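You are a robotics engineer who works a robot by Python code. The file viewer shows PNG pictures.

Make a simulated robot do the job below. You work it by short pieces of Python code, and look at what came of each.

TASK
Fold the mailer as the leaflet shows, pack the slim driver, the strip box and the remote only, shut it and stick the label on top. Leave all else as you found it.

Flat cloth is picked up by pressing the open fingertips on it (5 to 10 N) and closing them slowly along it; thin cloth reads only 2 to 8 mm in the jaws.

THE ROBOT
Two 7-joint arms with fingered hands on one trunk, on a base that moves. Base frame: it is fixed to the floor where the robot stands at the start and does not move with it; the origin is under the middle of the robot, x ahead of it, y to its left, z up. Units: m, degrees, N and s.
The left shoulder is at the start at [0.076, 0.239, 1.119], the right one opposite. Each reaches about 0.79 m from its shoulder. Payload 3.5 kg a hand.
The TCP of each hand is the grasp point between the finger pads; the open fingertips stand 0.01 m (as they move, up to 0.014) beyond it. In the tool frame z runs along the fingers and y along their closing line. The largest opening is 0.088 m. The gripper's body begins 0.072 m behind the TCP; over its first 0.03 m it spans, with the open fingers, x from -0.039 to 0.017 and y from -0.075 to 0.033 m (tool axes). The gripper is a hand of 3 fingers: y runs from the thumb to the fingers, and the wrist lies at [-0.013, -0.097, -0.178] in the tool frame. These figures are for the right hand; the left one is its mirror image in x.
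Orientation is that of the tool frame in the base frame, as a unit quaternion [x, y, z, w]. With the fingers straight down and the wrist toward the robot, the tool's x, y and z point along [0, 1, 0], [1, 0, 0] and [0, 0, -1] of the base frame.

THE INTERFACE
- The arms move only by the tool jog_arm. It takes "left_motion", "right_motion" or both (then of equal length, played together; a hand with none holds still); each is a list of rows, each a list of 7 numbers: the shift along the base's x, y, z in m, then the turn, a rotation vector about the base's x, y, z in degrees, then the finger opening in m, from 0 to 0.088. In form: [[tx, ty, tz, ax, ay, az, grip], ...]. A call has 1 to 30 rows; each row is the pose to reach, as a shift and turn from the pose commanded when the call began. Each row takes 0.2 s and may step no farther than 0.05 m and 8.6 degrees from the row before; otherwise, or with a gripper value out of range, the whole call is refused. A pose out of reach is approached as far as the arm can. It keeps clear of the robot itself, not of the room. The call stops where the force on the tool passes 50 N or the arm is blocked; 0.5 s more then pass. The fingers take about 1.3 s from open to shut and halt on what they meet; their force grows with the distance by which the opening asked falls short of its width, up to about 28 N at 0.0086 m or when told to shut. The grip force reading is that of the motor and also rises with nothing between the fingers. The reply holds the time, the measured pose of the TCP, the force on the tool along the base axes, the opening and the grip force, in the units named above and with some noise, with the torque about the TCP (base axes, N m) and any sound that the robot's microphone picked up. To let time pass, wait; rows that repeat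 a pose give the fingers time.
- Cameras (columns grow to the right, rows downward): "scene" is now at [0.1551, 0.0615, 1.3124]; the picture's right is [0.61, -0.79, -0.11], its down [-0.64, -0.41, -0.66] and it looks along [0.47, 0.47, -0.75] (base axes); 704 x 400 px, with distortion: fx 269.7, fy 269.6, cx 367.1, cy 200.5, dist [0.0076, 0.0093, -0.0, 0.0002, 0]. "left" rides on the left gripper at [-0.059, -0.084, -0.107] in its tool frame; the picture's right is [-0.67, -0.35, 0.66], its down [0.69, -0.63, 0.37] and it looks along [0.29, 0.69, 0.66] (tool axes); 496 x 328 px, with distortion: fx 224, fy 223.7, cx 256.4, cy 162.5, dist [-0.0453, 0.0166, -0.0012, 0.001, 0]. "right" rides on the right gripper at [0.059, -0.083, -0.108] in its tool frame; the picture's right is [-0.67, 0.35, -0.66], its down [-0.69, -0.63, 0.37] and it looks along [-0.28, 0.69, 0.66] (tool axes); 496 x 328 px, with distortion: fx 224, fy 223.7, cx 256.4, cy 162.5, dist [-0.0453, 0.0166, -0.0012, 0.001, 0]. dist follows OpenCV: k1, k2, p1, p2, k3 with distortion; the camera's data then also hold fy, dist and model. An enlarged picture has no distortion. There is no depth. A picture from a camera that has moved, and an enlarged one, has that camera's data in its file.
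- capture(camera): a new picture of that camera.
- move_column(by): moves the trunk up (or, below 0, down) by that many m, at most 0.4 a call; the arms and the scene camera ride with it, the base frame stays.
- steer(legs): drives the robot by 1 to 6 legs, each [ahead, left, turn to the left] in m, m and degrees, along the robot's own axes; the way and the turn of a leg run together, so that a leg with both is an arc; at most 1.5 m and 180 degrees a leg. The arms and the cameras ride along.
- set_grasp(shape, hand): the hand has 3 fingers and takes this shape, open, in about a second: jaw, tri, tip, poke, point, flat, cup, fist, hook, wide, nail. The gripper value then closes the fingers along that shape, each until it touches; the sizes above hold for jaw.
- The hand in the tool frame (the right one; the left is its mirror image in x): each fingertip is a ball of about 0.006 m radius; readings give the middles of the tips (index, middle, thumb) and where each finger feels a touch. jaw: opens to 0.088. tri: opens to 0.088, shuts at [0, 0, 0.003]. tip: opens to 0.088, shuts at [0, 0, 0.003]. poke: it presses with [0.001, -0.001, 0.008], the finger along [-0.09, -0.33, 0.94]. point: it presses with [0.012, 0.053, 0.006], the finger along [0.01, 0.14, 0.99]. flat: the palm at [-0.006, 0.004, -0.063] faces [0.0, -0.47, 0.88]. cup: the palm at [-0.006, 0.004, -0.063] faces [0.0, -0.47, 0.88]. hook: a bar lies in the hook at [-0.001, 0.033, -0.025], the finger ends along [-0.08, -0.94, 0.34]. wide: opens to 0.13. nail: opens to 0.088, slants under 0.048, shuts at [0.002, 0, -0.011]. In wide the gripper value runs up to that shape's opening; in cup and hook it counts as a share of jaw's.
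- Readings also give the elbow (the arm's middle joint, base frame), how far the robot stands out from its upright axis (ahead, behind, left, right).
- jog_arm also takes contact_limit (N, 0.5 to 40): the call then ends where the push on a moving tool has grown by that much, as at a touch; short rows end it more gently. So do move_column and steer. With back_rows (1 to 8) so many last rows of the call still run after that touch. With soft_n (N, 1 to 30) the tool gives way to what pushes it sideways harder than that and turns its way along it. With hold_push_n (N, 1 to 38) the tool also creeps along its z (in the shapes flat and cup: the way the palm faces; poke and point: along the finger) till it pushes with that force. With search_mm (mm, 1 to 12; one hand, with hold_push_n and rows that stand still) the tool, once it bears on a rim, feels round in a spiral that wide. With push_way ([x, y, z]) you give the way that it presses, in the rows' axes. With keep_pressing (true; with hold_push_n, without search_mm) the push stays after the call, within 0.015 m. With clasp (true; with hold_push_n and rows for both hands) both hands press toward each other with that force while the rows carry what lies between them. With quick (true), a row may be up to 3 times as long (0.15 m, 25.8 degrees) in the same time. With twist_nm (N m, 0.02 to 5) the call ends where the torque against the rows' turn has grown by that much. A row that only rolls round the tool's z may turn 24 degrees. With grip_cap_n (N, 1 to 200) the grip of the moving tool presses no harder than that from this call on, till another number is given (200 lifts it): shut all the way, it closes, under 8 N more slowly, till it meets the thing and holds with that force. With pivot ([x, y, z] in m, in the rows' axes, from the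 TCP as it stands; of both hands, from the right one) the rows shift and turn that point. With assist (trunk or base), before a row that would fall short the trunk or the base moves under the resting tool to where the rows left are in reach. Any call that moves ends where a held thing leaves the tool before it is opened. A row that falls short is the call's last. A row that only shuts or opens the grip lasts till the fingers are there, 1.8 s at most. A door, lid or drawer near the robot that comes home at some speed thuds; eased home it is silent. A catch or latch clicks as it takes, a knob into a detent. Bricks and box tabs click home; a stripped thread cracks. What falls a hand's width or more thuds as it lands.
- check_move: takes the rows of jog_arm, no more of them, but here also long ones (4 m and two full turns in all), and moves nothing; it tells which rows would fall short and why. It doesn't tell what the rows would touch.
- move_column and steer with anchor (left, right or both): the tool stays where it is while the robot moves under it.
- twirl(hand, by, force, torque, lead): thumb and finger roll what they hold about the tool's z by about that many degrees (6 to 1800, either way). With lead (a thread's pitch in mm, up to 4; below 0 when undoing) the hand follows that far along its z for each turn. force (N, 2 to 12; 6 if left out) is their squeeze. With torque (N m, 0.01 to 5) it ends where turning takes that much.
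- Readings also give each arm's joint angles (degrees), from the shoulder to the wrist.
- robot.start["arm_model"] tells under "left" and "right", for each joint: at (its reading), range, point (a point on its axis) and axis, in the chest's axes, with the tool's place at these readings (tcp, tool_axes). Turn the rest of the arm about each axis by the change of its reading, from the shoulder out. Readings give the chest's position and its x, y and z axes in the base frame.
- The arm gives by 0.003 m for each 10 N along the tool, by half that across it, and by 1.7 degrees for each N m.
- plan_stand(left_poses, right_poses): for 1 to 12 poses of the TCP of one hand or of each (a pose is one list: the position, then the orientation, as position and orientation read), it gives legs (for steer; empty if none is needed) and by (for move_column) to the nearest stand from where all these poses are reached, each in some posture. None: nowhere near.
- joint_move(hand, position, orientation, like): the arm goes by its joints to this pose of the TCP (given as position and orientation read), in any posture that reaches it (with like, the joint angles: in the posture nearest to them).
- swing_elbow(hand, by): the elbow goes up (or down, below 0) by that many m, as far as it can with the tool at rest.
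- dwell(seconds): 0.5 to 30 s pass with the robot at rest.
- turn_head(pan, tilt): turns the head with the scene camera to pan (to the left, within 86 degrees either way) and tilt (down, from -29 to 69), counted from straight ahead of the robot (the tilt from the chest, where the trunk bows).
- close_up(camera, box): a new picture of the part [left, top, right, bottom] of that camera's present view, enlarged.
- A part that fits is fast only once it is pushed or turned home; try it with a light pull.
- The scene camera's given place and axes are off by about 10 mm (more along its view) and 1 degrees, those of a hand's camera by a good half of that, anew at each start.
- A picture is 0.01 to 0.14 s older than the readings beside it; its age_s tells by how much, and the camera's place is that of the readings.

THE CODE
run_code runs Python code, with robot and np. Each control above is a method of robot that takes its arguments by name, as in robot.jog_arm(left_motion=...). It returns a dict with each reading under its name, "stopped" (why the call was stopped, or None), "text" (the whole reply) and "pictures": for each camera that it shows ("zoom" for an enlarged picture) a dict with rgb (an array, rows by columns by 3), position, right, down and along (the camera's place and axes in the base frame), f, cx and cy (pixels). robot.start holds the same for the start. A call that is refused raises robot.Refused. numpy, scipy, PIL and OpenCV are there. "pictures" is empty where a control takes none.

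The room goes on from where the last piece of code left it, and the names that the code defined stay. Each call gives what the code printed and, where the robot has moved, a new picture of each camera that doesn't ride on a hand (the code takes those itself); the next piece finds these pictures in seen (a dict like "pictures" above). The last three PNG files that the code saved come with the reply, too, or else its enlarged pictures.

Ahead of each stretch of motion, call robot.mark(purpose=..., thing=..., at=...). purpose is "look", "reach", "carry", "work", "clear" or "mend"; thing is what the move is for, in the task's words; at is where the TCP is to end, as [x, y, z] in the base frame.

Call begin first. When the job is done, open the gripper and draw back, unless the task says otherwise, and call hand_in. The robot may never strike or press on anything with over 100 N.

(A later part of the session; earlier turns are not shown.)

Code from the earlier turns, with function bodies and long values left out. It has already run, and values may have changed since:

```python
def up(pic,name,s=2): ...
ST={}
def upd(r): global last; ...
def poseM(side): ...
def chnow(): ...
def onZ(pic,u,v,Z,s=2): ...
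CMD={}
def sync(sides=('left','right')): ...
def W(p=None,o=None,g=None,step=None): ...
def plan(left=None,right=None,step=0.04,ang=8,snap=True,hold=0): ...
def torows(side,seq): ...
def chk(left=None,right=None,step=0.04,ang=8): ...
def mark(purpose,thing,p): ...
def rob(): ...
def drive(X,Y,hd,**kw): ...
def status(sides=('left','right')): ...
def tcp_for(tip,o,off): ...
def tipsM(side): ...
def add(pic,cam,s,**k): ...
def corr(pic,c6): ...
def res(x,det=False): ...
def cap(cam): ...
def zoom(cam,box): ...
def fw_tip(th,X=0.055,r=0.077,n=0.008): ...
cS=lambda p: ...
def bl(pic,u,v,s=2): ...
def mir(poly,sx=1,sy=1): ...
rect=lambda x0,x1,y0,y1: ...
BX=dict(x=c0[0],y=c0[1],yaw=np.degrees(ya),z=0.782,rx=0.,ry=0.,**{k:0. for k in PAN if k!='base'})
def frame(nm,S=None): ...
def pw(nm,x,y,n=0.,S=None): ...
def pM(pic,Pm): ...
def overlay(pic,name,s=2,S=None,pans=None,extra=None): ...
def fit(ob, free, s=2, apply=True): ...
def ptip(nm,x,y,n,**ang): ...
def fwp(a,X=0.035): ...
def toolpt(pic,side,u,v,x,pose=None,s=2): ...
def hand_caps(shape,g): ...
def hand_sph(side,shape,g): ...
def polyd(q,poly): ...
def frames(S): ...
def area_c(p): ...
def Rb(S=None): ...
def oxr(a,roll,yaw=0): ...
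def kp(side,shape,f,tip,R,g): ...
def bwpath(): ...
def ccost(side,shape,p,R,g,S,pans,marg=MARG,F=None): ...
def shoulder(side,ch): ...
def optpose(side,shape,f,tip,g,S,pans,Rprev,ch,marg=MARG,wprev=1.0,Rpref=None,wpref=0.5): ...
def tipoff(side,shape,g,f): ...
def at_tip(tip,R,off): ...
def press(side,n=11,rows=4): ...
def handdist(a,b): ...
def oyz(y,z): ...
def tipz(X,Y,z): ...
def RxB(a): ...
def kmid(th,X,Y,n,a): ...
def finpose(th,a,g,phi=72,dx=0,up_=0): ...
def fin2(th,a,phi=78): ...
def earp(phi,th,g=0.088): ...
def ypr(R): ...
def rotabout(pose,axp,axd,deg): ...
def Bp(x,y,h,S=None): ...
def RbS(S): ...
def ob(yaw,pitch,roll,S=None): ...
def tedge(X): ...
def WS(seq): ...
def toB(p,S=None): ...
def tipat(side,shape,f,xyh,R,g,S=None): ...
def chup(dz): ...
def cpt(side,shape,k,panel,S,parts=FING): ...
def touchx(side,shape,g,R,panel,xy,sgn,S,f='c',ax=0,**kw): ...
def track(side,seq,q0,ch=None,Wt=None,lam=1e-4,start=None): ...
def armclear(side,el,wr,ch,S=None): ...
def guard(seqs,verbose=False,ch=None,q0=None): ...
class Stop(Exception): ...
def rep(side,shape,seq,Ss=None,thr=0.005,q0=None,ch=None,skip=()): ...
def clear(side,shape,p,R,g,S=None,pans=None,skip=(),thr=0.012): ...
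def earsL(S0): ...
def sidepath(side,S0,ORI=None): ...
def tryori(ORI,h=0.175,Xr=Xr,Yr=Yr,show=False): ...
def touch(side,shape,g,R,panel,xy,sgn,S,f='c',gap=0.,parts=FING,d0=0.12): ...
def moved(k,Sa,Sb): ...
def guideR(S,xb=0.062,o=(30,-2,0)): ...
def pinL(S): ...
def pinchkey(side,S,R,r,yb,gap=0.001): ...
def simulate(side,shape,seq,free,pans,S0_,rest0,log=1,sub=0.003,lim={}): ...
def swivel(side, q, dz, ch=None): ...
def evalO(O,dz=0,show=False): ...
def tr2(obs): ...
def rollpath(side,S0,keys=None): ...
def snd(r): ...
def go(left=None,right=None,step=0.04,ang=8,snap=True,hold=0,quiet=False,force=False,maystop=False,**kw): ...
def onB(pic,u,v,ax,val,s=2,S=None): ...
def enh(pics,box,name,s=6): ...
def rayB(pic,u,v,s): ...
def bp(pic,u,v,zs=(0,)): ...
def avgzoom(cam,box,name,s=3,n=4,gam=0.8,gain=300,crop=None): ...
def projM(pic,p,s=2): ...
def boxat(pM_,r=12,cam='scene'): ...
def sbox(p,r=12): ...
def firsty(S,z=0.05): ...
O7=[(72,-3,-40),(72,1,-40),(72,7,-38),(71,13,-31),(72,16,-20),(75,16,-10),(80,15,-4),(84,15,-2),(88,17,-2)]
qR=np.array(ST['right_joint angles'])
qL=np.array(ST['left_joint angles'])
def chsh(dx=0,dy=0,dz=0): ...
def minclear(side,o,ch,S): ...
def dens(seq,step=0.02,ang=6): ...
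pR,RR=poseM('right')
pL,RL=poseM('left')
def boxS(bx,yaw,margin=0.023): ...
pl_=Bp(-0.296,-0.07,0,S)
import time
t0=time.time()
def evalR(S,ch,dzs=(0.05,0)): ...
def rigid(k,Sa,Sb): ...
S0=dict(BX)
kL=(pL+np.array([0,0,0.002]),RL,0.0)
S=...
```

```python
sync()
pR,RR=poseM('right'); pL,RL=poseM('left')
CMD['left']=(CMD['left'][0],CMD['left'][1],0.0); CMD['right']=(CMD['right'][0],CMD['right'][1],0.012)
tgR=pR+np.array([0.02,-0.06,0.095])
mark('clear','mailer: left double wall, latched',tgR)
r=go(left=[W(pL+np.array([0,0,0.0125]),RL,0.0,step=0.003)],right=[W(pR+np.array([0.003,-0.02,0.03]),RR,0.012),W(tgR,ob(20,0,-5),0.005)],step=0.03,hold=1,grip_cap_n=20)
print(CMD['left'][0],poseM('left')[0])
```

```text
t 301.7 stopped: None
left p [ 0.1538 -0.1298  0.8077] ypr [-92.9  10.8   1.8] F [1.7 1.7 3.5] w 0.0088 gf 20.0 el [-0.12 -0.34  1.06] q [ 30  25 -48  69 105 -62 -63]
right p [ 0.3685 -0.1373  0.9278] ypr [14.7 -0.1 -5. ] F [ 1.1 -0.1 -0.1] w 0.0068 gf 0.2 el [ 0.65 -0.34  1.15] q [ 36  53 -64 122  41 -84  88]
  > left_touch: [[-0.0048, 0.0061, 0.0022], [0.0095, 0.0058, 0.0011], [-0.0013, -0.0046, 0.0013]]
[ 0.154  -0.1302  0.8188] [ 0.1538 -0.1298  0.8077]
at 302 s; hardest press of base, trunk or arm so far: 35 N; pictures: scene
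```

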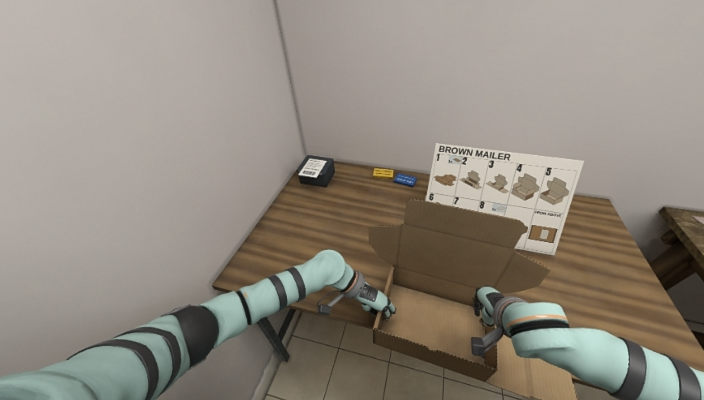

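```python
sync(('left',))
pL,RL=poseM('left')
S0=dict(BX); S=boxS(0.085,-10,0.03); print(S['x'],S['y'],S['yaw'])
k1=moved((pL+np.array([0,0,0.0012]),RL,0.0),S0,S)
K,Ss=sidepath('right',S,O7)
preR=K[0][0]+np.array([0,-0.05,0.2])
seqL=[W(pL+np.array([-0.01,0.002,0.0012]),RL,0.0,step=0.01),W(k1[0],k1[1],0.0,step=0.02)]
seqR=[W(preR,ob(50,0,-20,S),0.005)]
print(k1[0],preR)
guard(plan(left=seqL,right=seqR),True)
mark('carry','mailer',k1[0])
r=go(left=seqL,right=seqR)
zw=zoom('scene',[270,190,520,400]); up(zw,'z1.png',2)
```

```text
0.085 -0.06195055114883262 -10
[-0.0509 -0.0641  0.8089] [ 0.3645 -0.2323  0.9176]
guard left {'wall': np.float64(0.124), 'counter': np.float64(0.522), 'table': np.float64(0.127), 'leaf': np.float64(0.371), 'box': np.float64(0.071)} err 0.002 q end [ 47.  25. -36.  13. 132. -96. -98.] q2 25.0 30.0 q4 13.0 68.0 |q6| 63.0 96.0 el [-0.11 -0.27  1.13]
guard right {'wall': np.float64(0.689), 'counter': np.float64(0.12), 'table': np.float64(0.279), 'leaf': np.float64(0.482), 'box': np.float64(0.146)} err 0.000 q end [ 31.  56. -78. 136.  23. -87.  74.] q2 53.0 56.0 q4 123.0 136.0 |q6| 84.0 87.0 el [ 0.67 -0.37  1.14]
t 304.8 stopped: None
left p [-0.0511 -0.065   0.8079] ypr [-97.7  11.    2.1] F [ 0.9 -1.3  2.6] w 0.0087 gf 19.5 el [-0.11 -0.26  1.14] q [ 48  24 -34  10 130 -97 -99]
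right p [ 0.3646 -0.2299  0.9174] ypr [ 39.6  -0.1 -19.8] F [ 0.1  0.  -0.4] w 0.0068 gf 0.0 el [ 0.67 -0.37  1.15] q [ 31  56 -78 136  23 -87  75]
  > left_touch: [[-0.0054, 0.0065, 0.0015], [0.0095, 0.007, 0.0027], [-0.0008, -0.0033, 0.0018]]
at 305 s; hardest press of base, trunk or arm so far: 35 N; pictures: scene, z1.png
```

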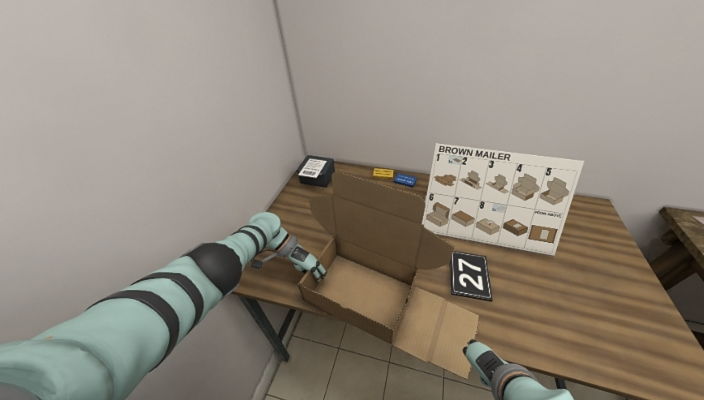

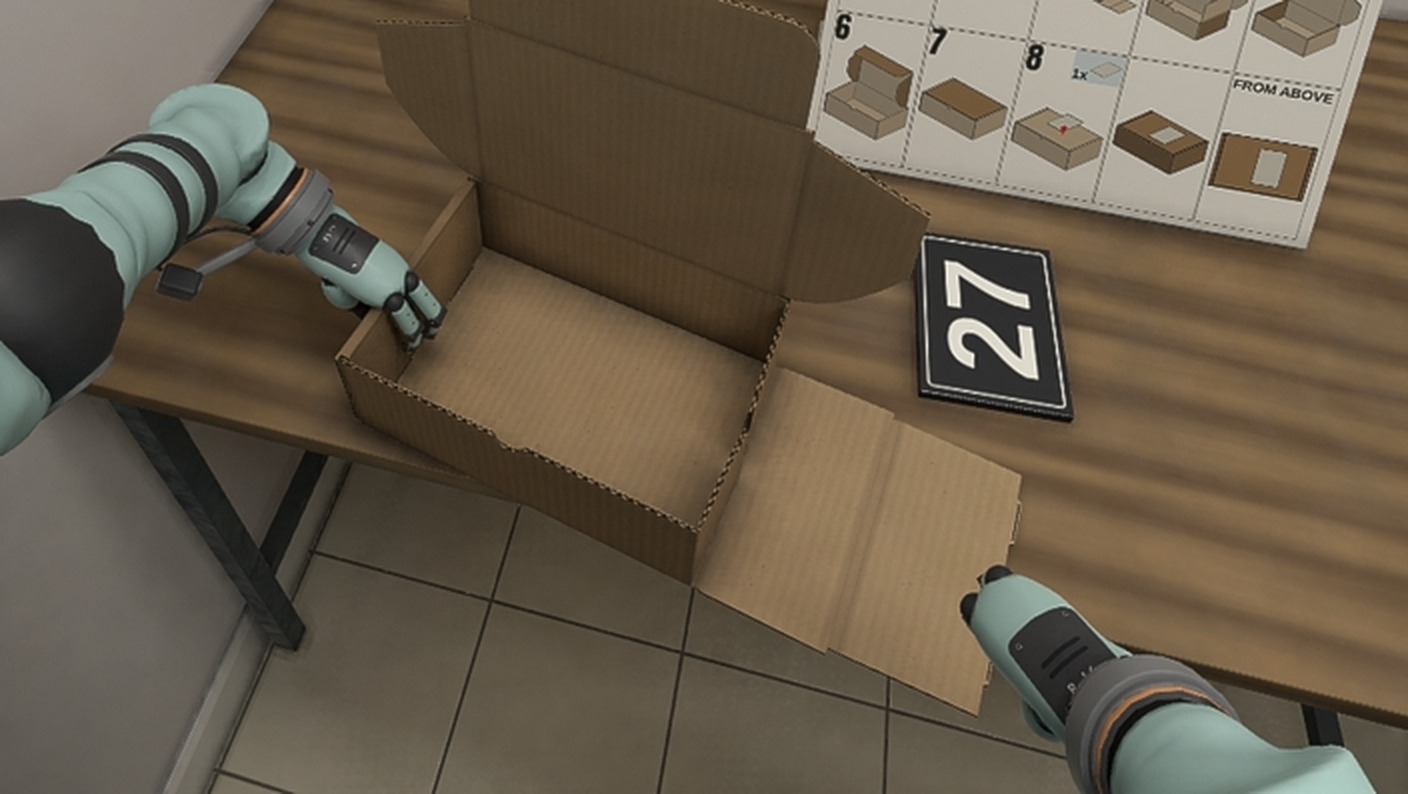

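```python
BX.update(x=0.085,y=-0.065,yaw=-14)
ob_=[(zw,'sL',(-0.2212,-0.0875),(339,357)),(zw,'fw',(-0.011,-0.1735),(498,434)),(zw,'fw',(0.011,-0.1735),(527,449)),(zw,'fw',(0.13,-0.1735),(698,529)),
(zw,'base',(0.1335,-0.088),(695,586)),(zw,'lid',(0.1227,0.174),(779,295)),(zw,'lid',(-0.1227,0.174),(481,184)),(zw,'base',(0.2217,0.088),(893,411)),(zw,'base',(0.2217,-0.088),(827,651)),
(zw,'base',(0.3143,0.081),(1021,475)),(zw,'base',(0.3143,-0.081),(978,713)),(zw,'wR',(0.2,0.309),(929,215)),(zw,'wL',(-0.2,0.309),(377,22))]
fit(ob_,['x','y','yaw','bw','fw','lid'])
overlay(zw,'z2.png',2)
print([np.round(onZ(zw,u,v,0.79),3) for u,v in ((922,236),(1049,249),(1073,413),(919,390))])
print(toB(poseM('left')[0]))
```

```text
{'x': 0.0845, 'y': -0.0677, 'yaw': -12.706, 'bw': 90.1951, 'fw': 90.6919, 'lid': -2.7414} res mm [-1.7  1.  -2.  -0.7 -1.3 -1.2  0.9  0.6  0.4  0.3  0.1  1.8  0.4 -1.5
  0.7  0.1 -0.6 -0.1  0.2 -1.9  0.3 -0.2  0.6  0.2  0.9  0.9]
[array([0.339, 0.129, 0.79 ]), array([0.442, 0.139, 0.79 ]), array([ 0.446, -0.008,  0.79 ]), array([ 0.337, -0.014,  0.79 ])]
[-0.1329 -0.0272  0.0259]
at 305 s; hardest press of base, trunk or arm so far: 35 N; pictures: z2.png
```

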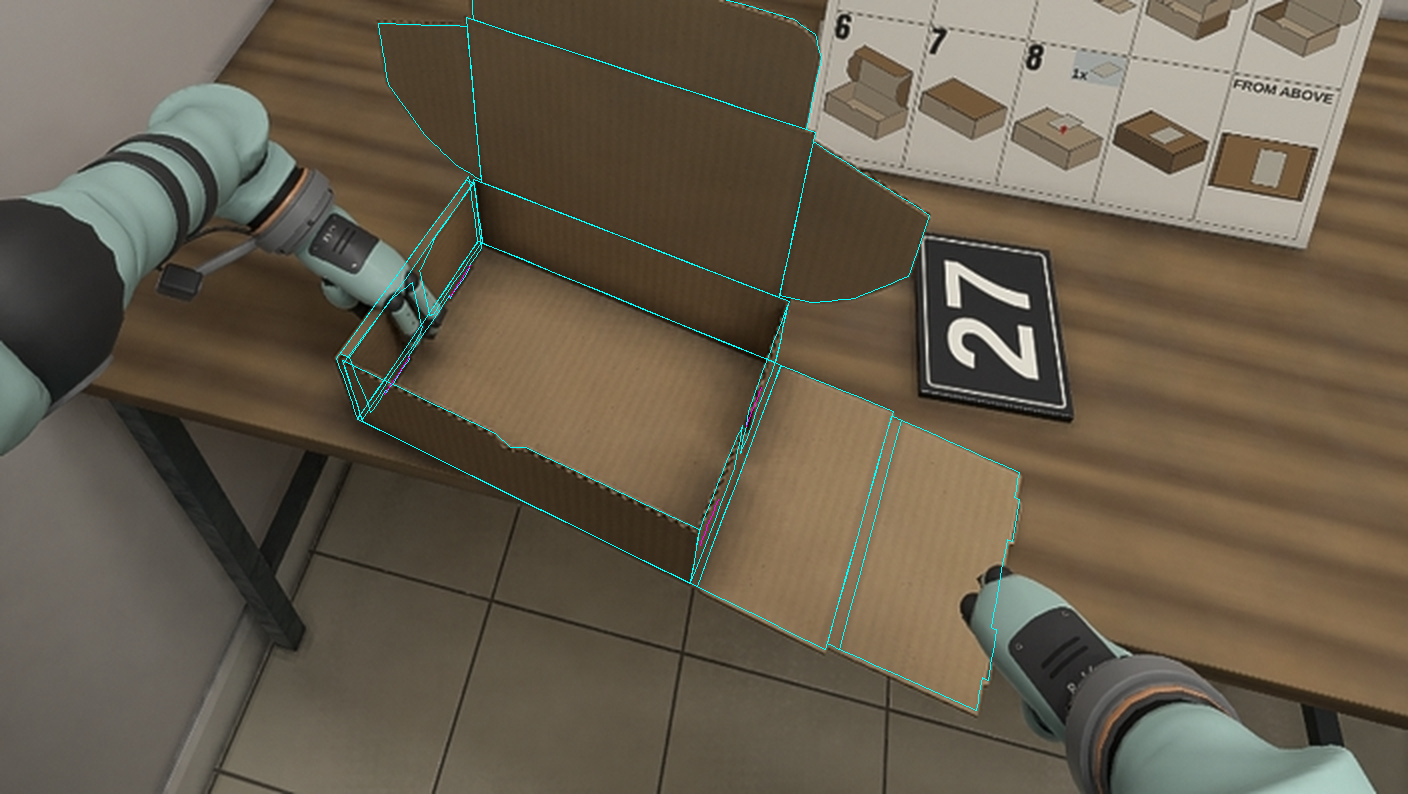

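```python
qR=np.array(ST['right_joint angles']); qL=np.array(ST['left_joint angles'])
pR,RR=poseM('right'); pL,RL=poseM('left')
S=dict(BX)
K,Ss=sidepath('right',S,O7); K2,Ss2=rollpath('right',S)
A0=(K[0][0]+Rb(S)@np.array([0,-0.05,-0.006]),K[0][1],0.005)
hold=(Bp(-0.06,0.040,0.009),ob(-12,0,0),0.012)
for dzc in (0,0.04,0.07):
    ch=chsh(0,0,dzc); sh=np.array([0,0,dzc])
    o=track('right',dens([(pR+sh,RR,0.005),A0]+K+K2,0.03,8),qR,ch)
    m,e,Q=minclear('right',o,ch,S); print(dzc,'R',m,e,'q2',Q[:,1].min().round(),Q[:,1].max().round(),'q4',Q[:,3].min().round(),Q[:,3].max().round(),np.round(Q[-1]))
    o=track('left',dens([(pL+sh,RL,0.03),(pL+np.array([0,0,0.085]),RL,0.03),(Bp(-0.07,0.02,0.11),ob(-30,0,0),0.012),(hold[0]+np.array([0,-0.005,0.03]),hold[1],0.012),hold],0.03,8),qL,ch)
    m,e,Q=minclear('left',o,ch,S); print(dzc,'L',m,e,'q4',Q[:,3].min().round(),np.round(Q[-1]),o[-1][1])
rep('right','jaw',[A0]+K+K2,[S]+Ss+Ss2,0.005,qR,chnow())
print(clear('left','jaw',*hold,S))
```

```text
0 R {'wall': 0.618, 'counter': 0.006, 'table': 0.147, 'leaf': 0.346, 'box': 0.064} 0.0 q2 28.0 56.0 q4 79.0 135.0 [  68.   28. -111.   79.   -4.   -2.   75.]
0 L {'wall': 0.082, 'counter': 0.563, 'table': 0.128, 'leaf': 0.38, 'box': 0.081} 0.002 q4 12.0 [ 31.  27. -44.  65.  48. -42.  20.] [-0.1344 -0.3388  1.0734]
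0.04 R {'wall': 0.618, 'counter': 0.032, 'table': 0.147, 'leaf': 0.346, 'box': 0.064} 0.0 q2 24.0 56.0 q4 69.0 135.0 [  61.   24. -108.   69.  -20.    3.   83.]
0.04 L {'wall': 0.098, 'counter': 0.563, 'table': 0.131, 'leaf': 0.38, 'box': 0.083} 0.002 q4 12.0 [ 32.  22. -46.  52.  49. -33.  11.] [-0.1093 -0.3317  1.1086]
0.07 R {'wall': 0.618, 'counter': 0.053, 'table': 0.147, 'leaf': 0.346, 'box': 0.064} 0.0 q2 20.0 56.0 q4 59.0 135.0 [  54.   21. -102.   60.  -36.    8.   89.]
0.07 L {'wall': 0.111, 'counter': 0.563, 'table': 0.131, 'leaf': 0.38, 'box': 0.086} 0.002 q4 12.0 [ 36.  18. -50.  38.  58. -23.  -1.] [-0.0831 -0.3185  1.1411]
0 [ 0.347 -0.25   0.712] g0.005 [ 24  33 -99  88 -22 -68  76]  el [ 0.58 -0.39  1.05]  ARM-counter:6
1 [ 0.358 -0.201  0.718] g0.005 [ 30  34 -98  85 -19 -63  75]  el [ 0.58 -0.36  1.07] mid/iR:0.0 palm/iR:-3.4 ARM-counter:15
2 [ 0.352 -0.198  0.75 ] g0.005 [ 31  38 -98  93 -20 -63  75]  el [ 0.6  -0.36  1.08] mid/iR:0.0 palm/iR:-2.0 ARM-counter:21
3 [ 0.334 -0.192  0.781] g0.005 [ 34  41 -99  99 -23 -60  76]  el [ 0.61 -0.35  1.1 ] mid/iR:0.0 palm/iR:-1.4 
4 [ 0.305 -0.181  0.809] g0.015 [ 38  43 -97 103 -24 -52  79]  el [ 0.62 -0.33  1.12] index/tR:4.0 mid/iR:0.0 index/iR:2.5 palm/iR:-1.4 
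5 [ 0.282 -0.171  0.859] g0.030 [ 46  48 -97 110 -15 -43  79]  el [ 0.63 -0.31  1.15] mid/iR:4.1 index/iR:0.0 
6 [ 0.253 -0.159  0.879] g0.040 [ 54  46 -98 108  -7 -31  80]  el [ 0.61 -0.28  1.18] itip/tR:3.9 mid/iR:4.2 itip/iR:0.6 mtip/iR:4.8 index/iR:0.0 
7 [ 0.231 -0.149  0.895] g0.048 [  63   44 -102  104   -1  -20   78]  el [ 0.59 -0.25  1.21] itip/iR:0.0 mtip/iR:2.6 index/iR:2.3 
8 [ 0.217 -0.139  0.899] g0.052 [  67   41 -104   99   -1  -12   77]  el [ 0.57 -0.23  1.22] itip/iR:0.0 mtip/iR:1.4 
9 [ 0.202 -0.128  0.891] g0.052 [  65   38 -102   92   -5   -3   74]  el [ 0.56 -0.23  1.21] itip/iR:0.0 mtip/iR:0.7 
10 [ 0.189 -0.117  0.874] g0.052 [  64   34 -101   85   -7    1   73]  el [ 0.54 -0.23  1.19] ttip/sR:1.0 ttip/tR:3.6 itip/iR:-0.0 mtip/iR:0.5 
11 [ 0.188 -0.117  0.859] g0.053 [  66   31 -105   82   -6    0   74]  el [ 0.52 -0.23  1.19] ttip/sR:1.0 itip/iR:0.0 mtip/iR:0.7 
12 [ 0.19  -0.117  0.844] g0.049 [  66   29 -107   80   -5   -1   74]  el [ 0.52 -0.23  1.19] ttip/sR:1.0 itip/iR:-0.0 mtip/iR:0.8 
13 [ 0.195 -0.118  0.833] g0.038 [  67   28 -109   79   -5   -1   75]  el [ 0.51 -0.22  1.19] ttip/sR:1.0 itip/iR:0.0 mtip/iR:0.6 
14 [ 0.201 -0.12   0.828] g0.025 [  67   28 -110   79   -4   -2   75]  el [ 0.51 -0.22  1.19] ttip/sR:1.0 itip/iR:-0.0 mtip/iR:0.3 
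15 [ 0.207 -0.121  0.827] g0.013 [  68   28 -111   79   -4   -2   75]  el [ 0.51 -0.22  1.2 ] itip/eFR:3.7 mtip/eFR:3.7 ttip/sR:1.0 itip/iR:-0.0 mtip/iR:0.0 
{('mid', 'base'): 10.2, ('itip', 'base'): -1.7, ('mtip', 'base'): -1.7, ('ttip', 'base'): -1.8, ('index', 'base'): 10.2, ('mid', 'bw'): 2.9, ('index', 'bw'): 6.2, ('palm', 'bw'): 6.6, ('mid', 'lid'): 10.2, ('palm', 'lid'): 7.8, ('itip', 'table'): 1.3, ('mtip', 'table'): 1.3, ('ttip', 'table'): 1.2}
at 305 s; hardest press of base, trunk or arm so far: 35 N; pictures: none, as the robot has not moved
```

```python
sync(('left',))
pL,RL=poseM('left')
mark('clear','mailer: left double wall',pL+np.array([0,0,0.075]))
r=go(left=[W(pL+np.array([0,0,0.001]),RL,0.02),W(pL+np.array([0,0,0.004]),RL,0.036)],hold=1,grip_cap_n=200)
r=robot.move_column(by=0.07); upd(r); print(snd(r)); sync(); status()
CMD['left']=(CMD['left'][0],CMD['left'][1],0.036); CMD['right']=(CMD['right'][0],CMD['right'][1],0.005)
print(ST['trunk travel left (down, up)'],chnow()[0])
zw=zoom('scene',[270,190,520,400]); up(zw,'z1.png',2)
z2=zoom('scene',[295,240,365,320]); up(z2,'z2.png',2)
```

```text
t 305.8 stopped: None
left p [-0.052  -0.0634  0.8112] ypr [-97.7  10.9   1.9] F [-0.6 -0.1  0.4] w 0.0247 gf 0.0 el [-0.12 -0.27  1.13] q [ 46  27 -38  18 133 -95 -95]
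[]
t 307.2 stopped: None
left p [-0.0525 -0.0634  0.8863] ypr [-97.8  10.7   2.4] F [ 1.  -0.4  0.7] w 0.0342 gf 0.1 el [-0.11 -0.27  1.21] q [  47   22   -4   11  102 -101  -97]
right p [ 0.3641 -0.2294  0.9856] ypr [ 39.5   0.2 -20. ] F [ 0.4 -0.8  1. ] w 0.0068 gf 0.1 el [ 0.64 -0.48  1.14] q [  4  43 -49 134  23 -85  44]
[-0.443, 0.011] [ 0.2086 -0.5587  1.37  ]
at 307 s; hardest press of base, trunk or arm so far: 35 N; pictures: scene, z1.png, z2.png
```

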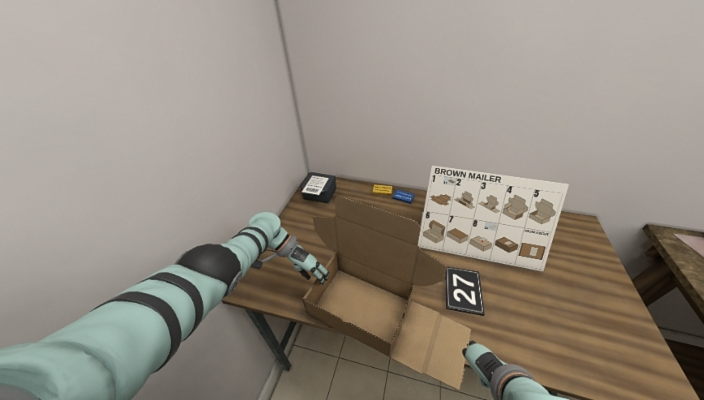

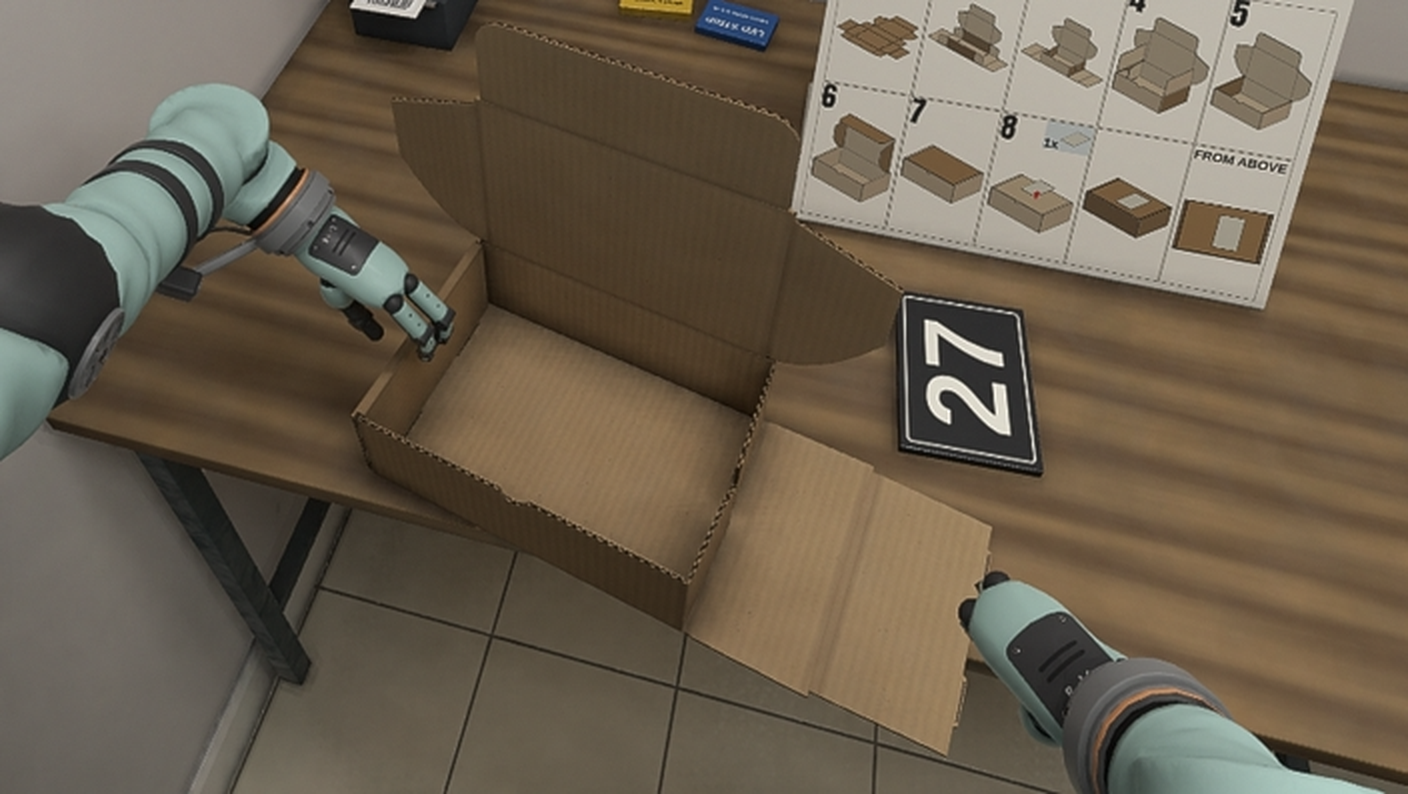

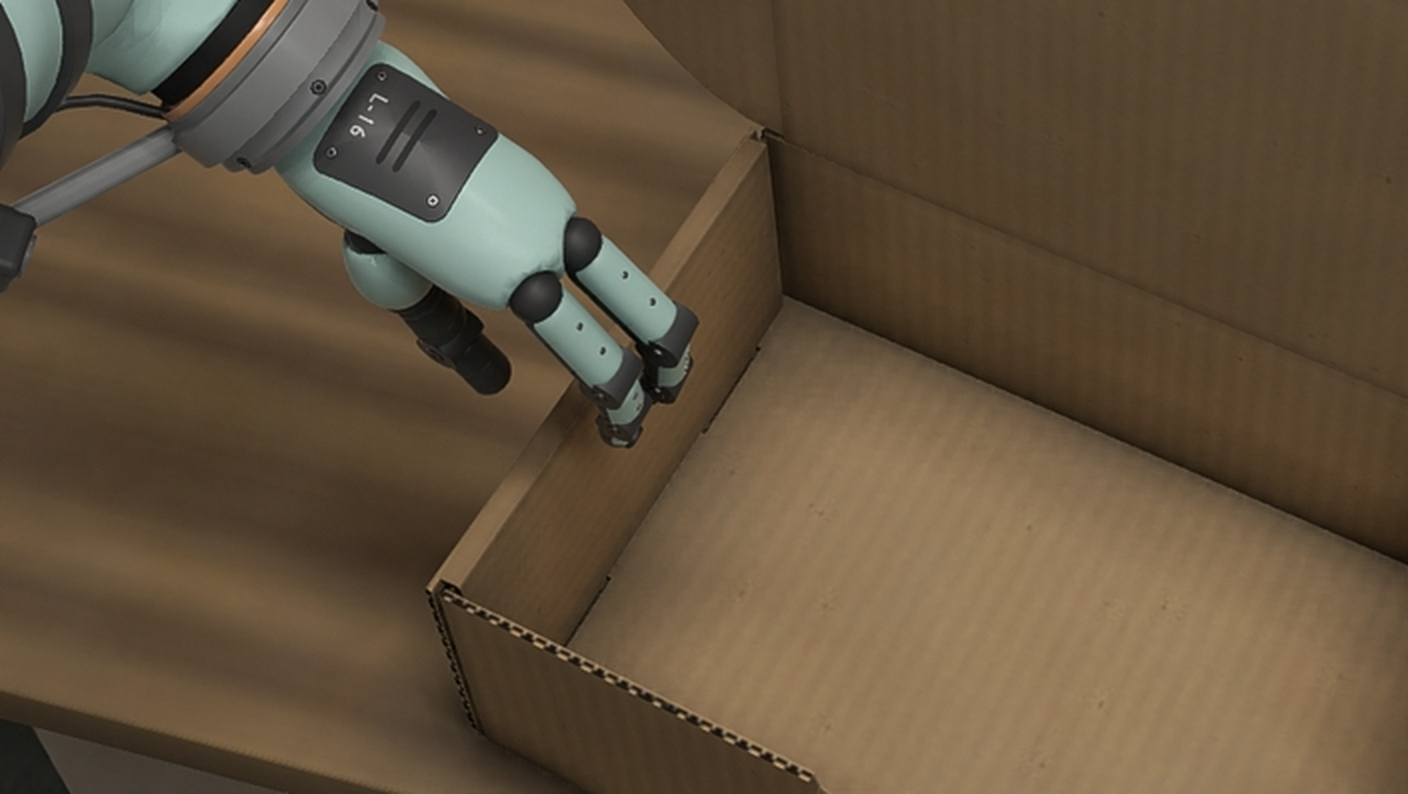

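```python
ob_=[(zw,'sL',(-0.2212,-0.0875),(356,415)),(zw,'fw',(-0.011,-0.1735),(502,487)),(zw,'fw',(0.011,-0.1735),(529,502)),(zw,'fw',(0.13,-0.1735),(687,581)),
(zw,'base',(0.1335,-0.088),(685,631)),(zw,'lid',(0.1227,0.174),(766,358)),(zw,'lid',(-0.1227,0.174),(487,246)),(zw,'base',(0.2217,0.088),(873,465)),(zw,'base',(0.2217,-0.088),(808,696)),
(zw,'base',(0.3143,0.081),(992,526)),(zw,'base',(0.3143,-0.081),(947,754)),(zw,'wR',(0.2,0.309),(903,294)),(zw,'wL',(-0.2,0.309),(392,99))]
fit(ob_,['x','y','yaw','bw','fw','lid'])
qR=np.array(ST['right_joint angles']); qL=np.array(ST['left_joint angles'])
pR,RR=poseM('right'); pL,RL=poseM('left')
S=dict(BX); ch=chnow()
K,Ss=sidepath('right',S,O7); K2,Ss2=rollpath('right',S)
A0=(K[0][0]+Rb(S)@np.array([0,-0.05,-0.006]),K[0][1],0.005)
hold=(Bp(-0.06,0.041,0.009),ob(-12,0,0),0.012)
for dz in (0,0.03,0.06,0.09):
    q=swivel('right',qR,dz,ch) if dz else qR
    o=track('right',dens([(pR,RR,0.005),A0]+K+K2,0.03,8),q,ch)
    m,e,Q=minclear('right',o,ch,S); print(dz,'R',m,e,'q2',Q[:,1].min().round(),Q[:,1].max().round(),'q4',Q[:,3].min().round(),Q[:,3].max().round(),np.round(Q[-1]))
o=track('left',dens([(pL,RL,0.03),(Bp(-0.07,0.02,0.11),ob(-30,0,0),0.012),(hold[0]+np.array([0,-0.005,0.03]),hold[1],0.012),hold],0.03,8),qL,ch)
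m,e,Q=minclear('left',o,ch,S); print('L',m,e,'q4',Q[:,3].min().round(),'q2',Q[:,1].min().round(),np.round(Q[-1]),o[-1][1])
```

```text
{'x': 0.0831, 'y': -0.0667, 'yaw': -13.0126, 'bw': 90.6992, 'fw': 90.6871, 'lid': -2.6492} res mm [-2.  -0.3 -0.9  0.3 -0.3 -0.6  1.7  0.2  0.8  0.9 -0.1  1.3  1.  -0.8
  0.5  0.3 -0.9 -1.3 -0.2 -0.4  0.1  0.1 -0.5 -0.5  0.8  1.4]
0 R {'wall': 0.616, 'counter': 0.045, 'table': 0.147, 'leaf': 0.347, 'box': 0.062} 0.0 q2 18.0 43.0 q4 56.0 133.0 [  56.   18. -109.   57.    2.    9.   57.]
0.03 R {'wall': 0.616, 'counter': 0.048, 'table': 0.147, 'leaf': 0.347, 'box': 0.062} 0.0 q2 18.0 49.0 q4 56.0 133.0 [  55.   19. -106.   57.  -11.    9.   68.]
0.06 R {'wall': 0.616, 'counter': 0.052, 'table': 0.147, 'leaf': 0.347, 'box': 0.062} 0.0 q2 18.0 53.0 q4 56.0 133.0 [  54.   19. -103.   57.  -25.    9.   79.]
0.09 R {'wall': 0.616, 'counter': 0.059, 'table': 0.147, 'leaf': 0.347, 'box': 0.062} 0.0 q2 19.0 56.0 q4 56.0 134.0 [ 52.  19. -99.  57. -42.  11.  92.]
L {'wall': 0.123, 'counter': 0.548, 'table': 0.131, 'leaf': 0.379, 'box': 0.083} 0.0035 q4 -46.0 q2 3.0 [ 51.   3. -14.  -9.  99. -20. -82.] [-0.0001 -0.2646  1.2006]
at 307 s; hardest press of base, trunk or arm so far: 35 N; pictures: none, as the robot has not moved
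```

```python
seqL=[W(Bp(-0.115,-0.035,0.112),ob(-72,8,0),0.025),W(Bp(-0.07,0.0,0.105),ob(-28,0,0),0.012),W(Bp(-0.06,0.034,0.04),hold[1],0.012),W(Bp(-0.06,0.041,0.013),hold[1],0.012,step=0.015)]
seqR=[W(A0[0]+np.array([0,-0.005,0.12]),ob(62,-2,-32),0.005),W(A0[0],A0[1],0.005,step=0.03)]
pl=plan(left=seqL,right=seqR)
guard(pl,True)
print(chk(left=seqL,right=seqR))
for k in pl['left']:
    c=clear('left','jaw',k[0],k[1],k[2],S,thr=0.008)
    if c: print(np.round(toB(k[0]),3),c)
for k in pl['right']:
    c=clear('right','jaw',k[0],k[1],k[2],S,thr=0.015)
    if c: print('R',np.round(toB(k[0]),3),c)
```

```text
guard left {'wall': np.float64(0.131), 'counter': np.float64(0.555), 'table': np.float64(0.135), 'leaf': np.float64(0.381), 'box': np.float64(0.083)} err 0.000 q end [ 31.   6.  -9.  33.  45. -34. -26.] q2 6.0 22.0 q4 33.0 73.0 |q6| 34.0 101.0 el [-0.04 -0.34  1.13]
guard right {'wall': np.float64(0.657), 'counter': np.float64(0.047), 'table': np.float64(0.19), 'leaf': np.float64(0.534), 'box': np.float64(0.29)} err 0.000 q end [  6.  20. -73.  61. -54. -42.  69.] q2 20.0 42.0 q4 61.0 129.0 |q6| 42.0 80.0 el [ 0.53 -0.48  1.08]
right hand would fall short: row 10, 11, 12 (row 10: the arm would meet the robot's body; short by 0.018 m and 2.0 degrees; the last pose is in reach with the trunk moved by -0.15 m; with assist the robot looks for a place from which the rows are in reach)
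left fingertips at the last pose, as now bent (base frame): [[0.577, 0.381, 0.793], [0.577, 0.395, 0.792], [0.529, 0.386, 0.793]]
right fingertips at the last pose, as now bent (base frame): [[0.472, 0.012, 0.707], [0.482, 0.01, 0.716], [0.472, -0.007, 0.712]]
None
[-0.06   0.038  0.027] {('mid', 'bw'): 4.8, ('mid', 'lid'): 7.6}
[-0.06   0.041  0.013] {('itip', 'base'): 2.3, ('mtip', 'base'): 2.3, ('ttip', 'base'): 2.2, ('mid', 'bw'): 1.5, ('index', 'bw'): 4.8, ('palm', 'bw'): 4.9, ('mid', 'lid'): 6.6, ('palm', 'lid'): 5.1, ('itip', 'table'): 5.3, ('mtip', 'table'): 5.3, ('ttip', 'table'): 5.2}
at 307 s; hardest press of base, trunk or arm so far: 35 N; pictures: scene
```

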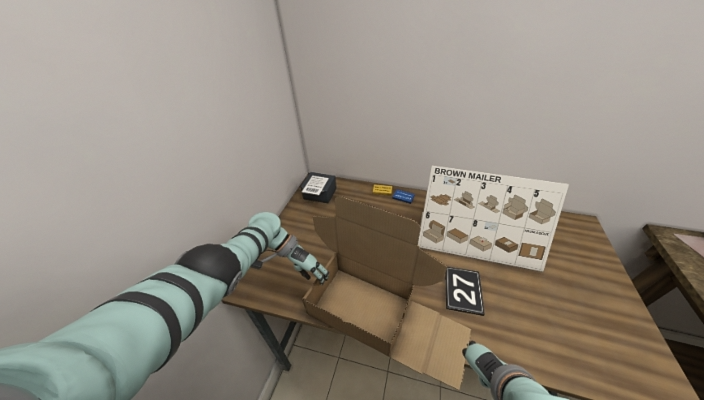

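```python
def ap(dy,dz,dx=0,o=None): return (K[0][0]+Rb(S)@np.array([dx,dy,dz]),K[0][1] if o is None else o,0.005)
for dz in (0.12,0.09,0.06,0.03,0.0,-0.008):
    for dy in np.arange(0,-0.08,-0.003):
        k=ap(dy,dz); c=clear('right','jaw',*k,S,thr=0.006)
        if not c: print(dz,'needs dy',round(dy,3)); break
for nm,sq in dict(a=[ap(-0.03,0.09),ap(-0.03,0.03),ap(-0.022,-0.004),ap(0,-0.008)]).items():
    print(nm); chk(right=WS(sq+K[:4]))
chk(right=WS([ap(-0.03,0.09),K[2]]+K[3:]+K2),step=0.1,ang=30)
```

```text
0.12 needs dy 0.0
0.09 needs dy 0.0
0.06 needs dy -0.039
0.03 needs dy -0.03
0.0 needs dy -0.012
-0.008 needs dy -0.009
a
right hand would fall short: row 7, 8, 9, 10, 11, 12 (row 7: the arm would meet the robot's body; short by 0.031 m and 0.0 degrees; another posture of the arm reaches the last pose; with assist the robot looks for a place from which the rows are in reach)
right fingertips at the last pose, as now bent (base frame): [[0.514, 0.079, 0.806], [0.526, 0.077, 0.813], [0.518, 0.061, 0.806]]
every row is in reach
right fingertips at the last pose, as now bent (base frame): [[0.523, 0.192, 0.826], [0.537, 0.195, 0.827], [0.532, 0.176, 0.825]]
at 307 s; hardest press of base, trunk or arm so far: 35 N; pictures: scene
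```

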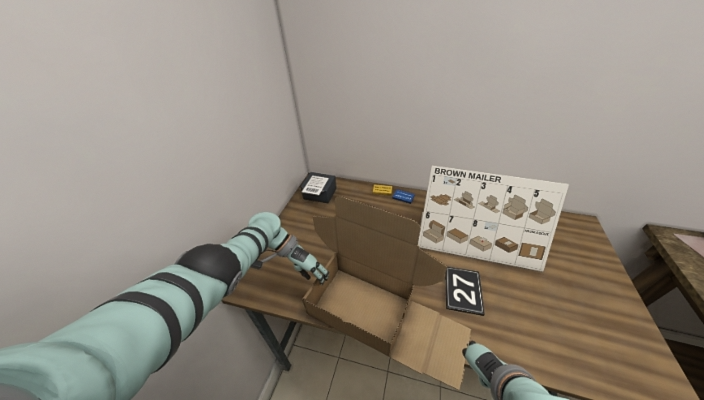

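```python
import io,contextlib
def chks(**kw):
    f=io.StringIO()
    with contextlib.redirect_stdout(f): chk(**kw)
    return f.getvalue().split('\n')[0][:170]
for nm,k in dict(K0=ap(0,-0.008),K1=K[1],K0far=ap(0.03,-0.008),K0right=ap(0,-0.008,0.04),K0left=ap(0,-0.008,-0.04),y60=ap(0,-0.008,0,ob(60,-3,-40)),y85=ap(0,-0.008,0,ob(85,-3,-40)),r25=ap(0,-0.008,0,ob(72,-3,-25)),r55=ap(0,-0.008,0,ob(72,-3,-55)),p15=ap(0,-0.008,0,ob(72,12,-40)),pm15=ap(0,-0.008,0,ob(72,-18,-40))).items():
    o=track('right',dens([(pR,RR,0.005),k],0.03,8),qR,ch)
    print(nm,np.round(k[0],3),'cam',np.round(k[0]+k[1]@np.array([0.064,-0.094,-0.118]),3),'wr',np.round(o[-1][3],2),'el',np.round(o[-1][1],2),np.round(o[-1][0]),'\n   ',chks(right=WS([k])))
```

```text
K0 [ 0.356 -0.202  0.71 ] cam [ 0.365 -0.356  0.762] wr [ 0.38 -0.34  0.86] el [ 0.51 -0.46  1.08] [  9.  17. -66.  55. -59. -33.  67.] 
    right hand would fall short: row 6, 7 (row 6: the arm would meet the robot's body; short by 0.019 m and 2.0 degrees; the last pose is in reach with the trunk moved by -0.
K1 [ 0.35  -0.199  0.75 ] cam [ 0.368 -0.354  0.798] wr [ 0.38 -0.34  0.89] el [ 0.55 -0.47  1.09] [  7.  24. -64.  70. -51. -32.  56.] 
    right hand would fall short: row 6 (row 6: the arm would meet the robot's body; short by 0.025 m and 3.0 degrees; the last pose is in reach with the trunk moved by -0.1 m
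K0far [ 0.363 -0.172  0.71 ] cam [ 0.372 -0.327  0.762] wr [ 0.38 -0.31  0.86] el [ 0.5  -0.44  1.08] [ 12.  16. -63.  49. -62. -28.  68.] 
    every row is in reach
K0right [ 0.395 -0.211  0.71 ] cam [ 0.404 -0.365  0.762] wr [ 0.41 -0.35  0.86] el [ 0.54 -0.47  1.08] [  6.  22. -62.  58. -66. -29.  69.] 
    every row is in reach
K0left [ 0.317 -0.193  0.71 ] cam [ 0.326 -0.347  0.762] wr [ 0.34 -0.33  0.86] el [ 0.48 -0.44  1.08] [ 13.  12. -69.  49. -55. -35.  68.] 
    right hand would fall short: row 7, 8 (row 7: the arm would meet the robot's body; short by 0.018 m and 2.0 degrees; another posture of the arm reaches the last pose; wit
y60 [ 0.356 -0.202  0.71 ] cam [ 0.333 -0.355  0.762] wr [ 0.35 -0.34  0.86] el [ 0.49 -0.45  1.08] [ 10.  14. -67.  52. -47. -45.  71.] 
    right hand would fall short: row 6, 7 (row 6: the arm would meet the robot's body; short by 0.017 m and 1.0 degrees; the last pose is in reach with the trunk moved by -0.
y85 [ 0.356 -0.202  0.71 ] cam [ 0.4   -0.35   0.762] wr [ 0.41 -0.33  0.86] el [ 0.52 -0.47  1.08] [  6.  19. -56.  55. -88. -14.  71.] 
    every row is in reach
r25 [ 0.356 -0.202  0.71 ] cam [ 0.374 -0.341  0.794] wr [ 0.4  -0.3   0.88] el [ 0.53 -0.44  1.09] [ 11.  22. -62.  60. -25. -19.  37.] 
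    every row is in reach
r55 [ 0.356 -0.202  0.71 ] cam [ 0.36  -0.364  0.728] wr [ 0.36 -0.37  0.82] el [ 0.47 -0.45  1.08] [ 12.  10. -75.  38. -69. -52.  87.] 
    right hand would fall short: row 5, 6, 7 (row 5: the arm would meet the robot's body; short by 0.004 m and 1.0 degrees; the last pose is in reach with the trunk moved by 
p15 [ 0.356 -0.202  0.71 ] cam [ 0.399 -0.356  0.742] wr [ 0.42 -0.35  0.84] el [ 0.52 -0.45  1.08] [  10.   19.  -68.   46. -108.  -32.  118.] 
    every row is in reach
pm15 [ 0.356 -0.202  0.71 ] cam [ 0.329 -0.349  0.777] wr [ 0.33 -0.32  0.87] el [ 0.49 -0.43  1.08] [ 15.  13. -72.  53. -25. -50.  53.] 
    every row is in reach
at 307 s; hardest press of base, trunk or arm so far: 35 N; pictures: scene
```

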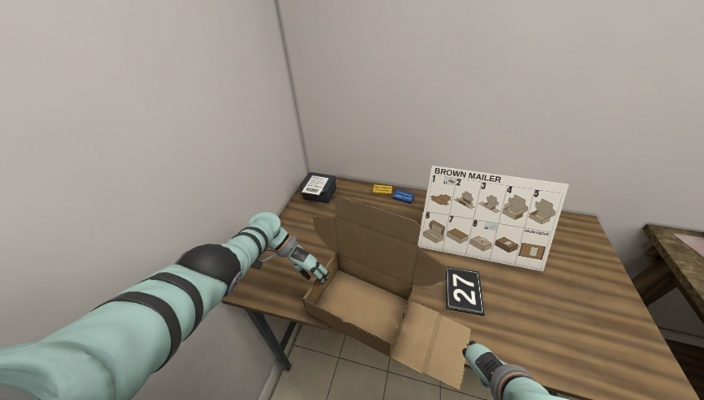

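```python
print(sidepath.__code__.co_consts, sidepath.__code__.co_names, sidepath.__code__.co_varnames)
for O in ([(80,0,-36),(80,3,-36),(79,8,-35),(77,13,-30),(76,16,-20),(77,16,-10),(81,15,-4),(85,15,-2),(88,17,-2)],):
    K,Ss=sidepath('right',S,O)
    rep('right','jaw',K,Ss,0.005,qR,chnow())
    for dz in (0.075,0.06,0.045,0.03,0.0,-0.008):
        for dy in np.arange(0,-0.08,-0.003):
            k=ap(dy,dz); c=clear('right','jaw',*k,S,thr=0.006)
            if not c: print(dz,'needs dy',round(dy,3)); break
    print(chks(right=WS([ap(-0.035,0.085),ap(-0.035,0.045),ap(-0.016,-0.004),ap(0,-0.010)]+K[1:5])))
```

```text
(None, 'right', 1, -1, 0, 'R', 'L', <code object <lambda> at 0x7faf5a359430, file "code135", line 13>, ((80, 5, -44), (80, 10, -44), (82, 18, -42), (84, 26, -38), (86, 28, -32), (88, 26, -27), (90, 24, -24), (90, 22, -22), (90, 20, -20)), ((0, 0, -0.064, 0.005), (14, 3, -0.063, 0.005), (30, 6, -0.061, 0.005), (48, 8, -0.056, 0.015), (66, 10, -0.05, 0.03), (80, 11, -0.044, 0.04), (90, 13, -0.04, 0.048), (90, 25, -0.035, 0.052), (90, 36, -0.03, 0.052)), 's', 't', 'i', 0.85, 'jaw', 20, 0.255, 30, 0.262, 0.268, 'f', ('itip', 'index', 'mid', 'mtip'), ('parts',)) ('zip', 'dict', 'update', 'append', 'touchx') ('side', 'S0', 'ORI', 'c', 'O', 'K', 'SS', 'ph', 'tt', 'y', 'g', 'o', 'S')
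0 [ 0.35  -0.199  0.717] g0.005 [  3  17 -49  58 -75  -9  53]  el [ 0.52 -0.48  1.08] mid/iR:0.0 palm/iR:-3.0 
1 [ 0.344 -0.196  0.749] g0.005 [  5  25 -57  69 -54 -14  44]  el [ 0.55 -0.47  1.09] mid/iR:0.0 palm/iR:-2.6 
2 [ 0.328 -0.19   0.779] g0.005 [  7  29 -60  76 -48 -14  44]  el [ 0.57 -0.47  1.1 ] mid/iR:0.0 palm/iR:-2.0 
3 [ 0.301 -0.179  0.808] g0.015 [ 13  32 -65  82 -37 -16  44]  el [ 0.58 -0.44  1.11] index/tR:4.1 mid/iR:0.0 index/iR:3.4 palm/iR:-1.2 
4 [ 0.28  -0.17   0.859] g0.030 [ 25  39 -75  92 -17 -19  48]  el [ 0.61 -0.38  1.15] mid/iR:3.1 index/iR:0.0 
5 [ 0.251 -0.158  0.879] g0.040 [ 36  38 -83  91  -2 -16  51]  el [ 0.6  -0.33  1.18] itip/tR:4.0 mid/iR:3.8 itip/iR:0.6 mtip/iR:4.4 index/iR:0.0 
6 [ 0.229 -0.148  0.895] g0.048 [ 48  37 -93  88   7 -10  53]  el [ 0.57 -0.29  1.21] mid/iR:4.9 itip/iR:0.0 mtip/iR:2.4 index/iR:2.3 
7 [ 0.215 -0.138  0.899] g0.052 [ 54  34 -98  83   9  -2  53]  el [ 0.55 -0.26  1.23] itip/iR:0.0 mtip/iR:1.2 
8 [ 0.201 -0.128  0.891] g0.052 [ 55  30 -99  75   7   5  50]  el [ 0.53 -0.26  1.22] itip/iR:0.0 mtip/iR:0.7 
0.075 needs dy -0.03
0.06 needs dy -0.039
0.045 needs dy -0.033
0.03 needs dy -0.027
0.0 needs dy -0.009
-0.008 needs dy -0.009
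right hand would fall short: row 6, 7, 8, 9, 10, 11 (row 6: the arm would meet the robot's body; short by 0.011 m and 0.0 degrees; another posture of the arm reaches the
at 307 s; hardest press of base, trunk or arm so far: 35 N; pictures: scene
```

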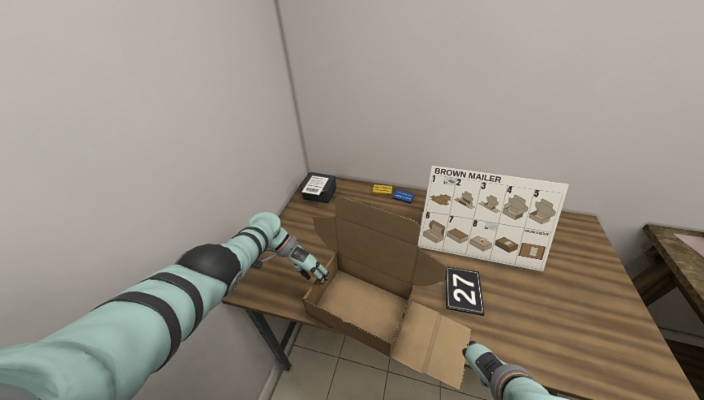

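```python
def sidepath2(side,S0,ORI,fx,ys):
    c='R' if side=='right' else 'L'; sg=1 if side=='right' else -1
    T_=((0,0,0.005),(14,3,0.005),(30,6,0.005),(48,8,0.015),(66,10,0.03),(80,11,0.04),(90,13,0.048),(90,25,0.052),(90,36,0.052))
    K0_,SS=sidepath(side,S0,ORI); K_=[]
    K00=K0_
    for k,S_,dx,dy in zip(K0_,SS,fx,ys):
        R_,t_=frame('i'+c,S_)
        K_.append((k[0]+R_@np.array([sg*dx,dy,0]),k[1],k[2]))
    return K_,SS
O8=[(80,0,-36),(80,3,-36),(79,8,-35),(77,13,-30),(76,16,-20),(77,16,-10),(81,15,-4),(85,15,-2),(88,17,-2)]
K,Ss=sidepath2('right',S,O8,[0.022,0.02,0.015,0.008,0,0,0,0,0],[0]*9)
rep('right','jaw',K,Ss,0.005,qR,chnow())
for dx in (0,0.02,0.035,0.05):
  row=[]
  for dz in (0.075,0.06,0.045,0.03,0.015,0.0):
    for dy in np.arange(0,-0.08,-0.003):
        k=ap(dy,dz,dx); c=clear('right','jaw',*k,S,thr=0.006)
        if not c: row.append((dz,round(float(dy),3))); break
  print(dx,row)
for dx,dy in ((0,-0.036),(0.02,-0.03),(0.04,-0.012),(0.05,-0.0)):
    sq=[ap(dy,0.09,dx),ap(dy,0.045,dx),ap(dy*0.5,-0.006,dx*0.7),ap(0,-0.010)]+K[1:5]
    o=track('right',dens([(pR,RR,0.005)]+sq,0.03,8),qR,ch)
    print(dx,dy,minclear('right',o,ch,S)[0]['counter'],chks(right=WS(sq)))
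```

```text
0 [ 0.371 -0.204  0.717] g0.005 [ -1  16 -39  60 -81  -1  47]  el [ 0.52 -0.5   1.08] mid/iR:0.7 palm/iR:-2.2 
1 [ 0.363 -0.201  0.755] g0.005 [  5  29 -58  73 -53 -14  45]  el [ 0.57 -0.48  1.1 ] mid/iR:0.5 palm/iR:-1.9 ARM-counter:27
2 [ 0.339 -0.193  0.789] g0.005 [  8  32 -62  80 -46 -16  44]  el [ 0.59 -0.46  1.11] mid/iR:0.4 palm/iR:-1.6 
3 [ 0.305 -0.18   0.815] g0.015 [ 13  33 -67  84 -35 -17  45]  el [ 0.59 -0.44  1.12] mid/iR:0.0 index/iR:3.5 palm/iR:-1.2 
4 [ 0.28  -0.17   0.859] g0.030 [ 25  39 -75  92 -16 -19  48]  el [ 0.61 -0.38  1.15] mid/iR:3.1 index/iR:0.0 
5 [ 0.251 -0.158  0.879] g0.040 [ 36  38 -83  91  -2 -16  51]  el [ 0.6  -0.33  1.18] itip/tR:4.0 mid/iR:3.8 itip/iR:0.6 mtip/iR:4.4 index/iR:0.0 
6 [ 0.229 -0.148  0.895] g0.048 [ 48  37 -93  88   7 -10  53]  el [ 0.57 -0.29  1.21] mid/iR:4.9 itip/iR:0.0 mtip/iR:2.4 index/iR:2.3 
7 [ 0.215 -0.138  0.899] g0.052 [ 54  34 -98  83   9  -2  53]  el [ 0.55 -0.26  1.23] itip/iR:0.0 mtip/iR:1.2 
8 [ 0.201 -0.128  0.891] g0.052 [ 55  30 -99  75   7   5  50]  el [ 0.53 -0.26  1.22] itip/iR:0.0 mtip/iR:0.7 
0 [(0.075, -0.03), (0.06, -0.036), (0.045, -0.033), (0.03, -0.027), (0.015, -0.018), (0.0, -0.009)]
0.02 [(0.075, -0.021), (0.06, -0.033), (0.045, -0.033), (0.03, -0.027), (0.015, -0.015), (0.0, -0.009)]
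0.035 [(0.075, 0.0), (0.06, -0.015), (0.045, -0.027), (0.03, -0.024), (0.015, -0.015), (0.0, -0.009)]
0.05 [(0.075, 0.0), (0.06, 0.0), (0.045, -0.009), (0.03, -0.012), (0.015, -0.003), (0.0, 0.0)]
0 -0.036 0.027 every row is in reach
0.02 -0.03 0.019 every row is in reach
0.04 -0.012 0.01 every row is in reach
0.05 -0.0 0.004 every row is in reach
at 307 s; hardest press of base, trunk or arm so far: 35 N; pictures: scene
```

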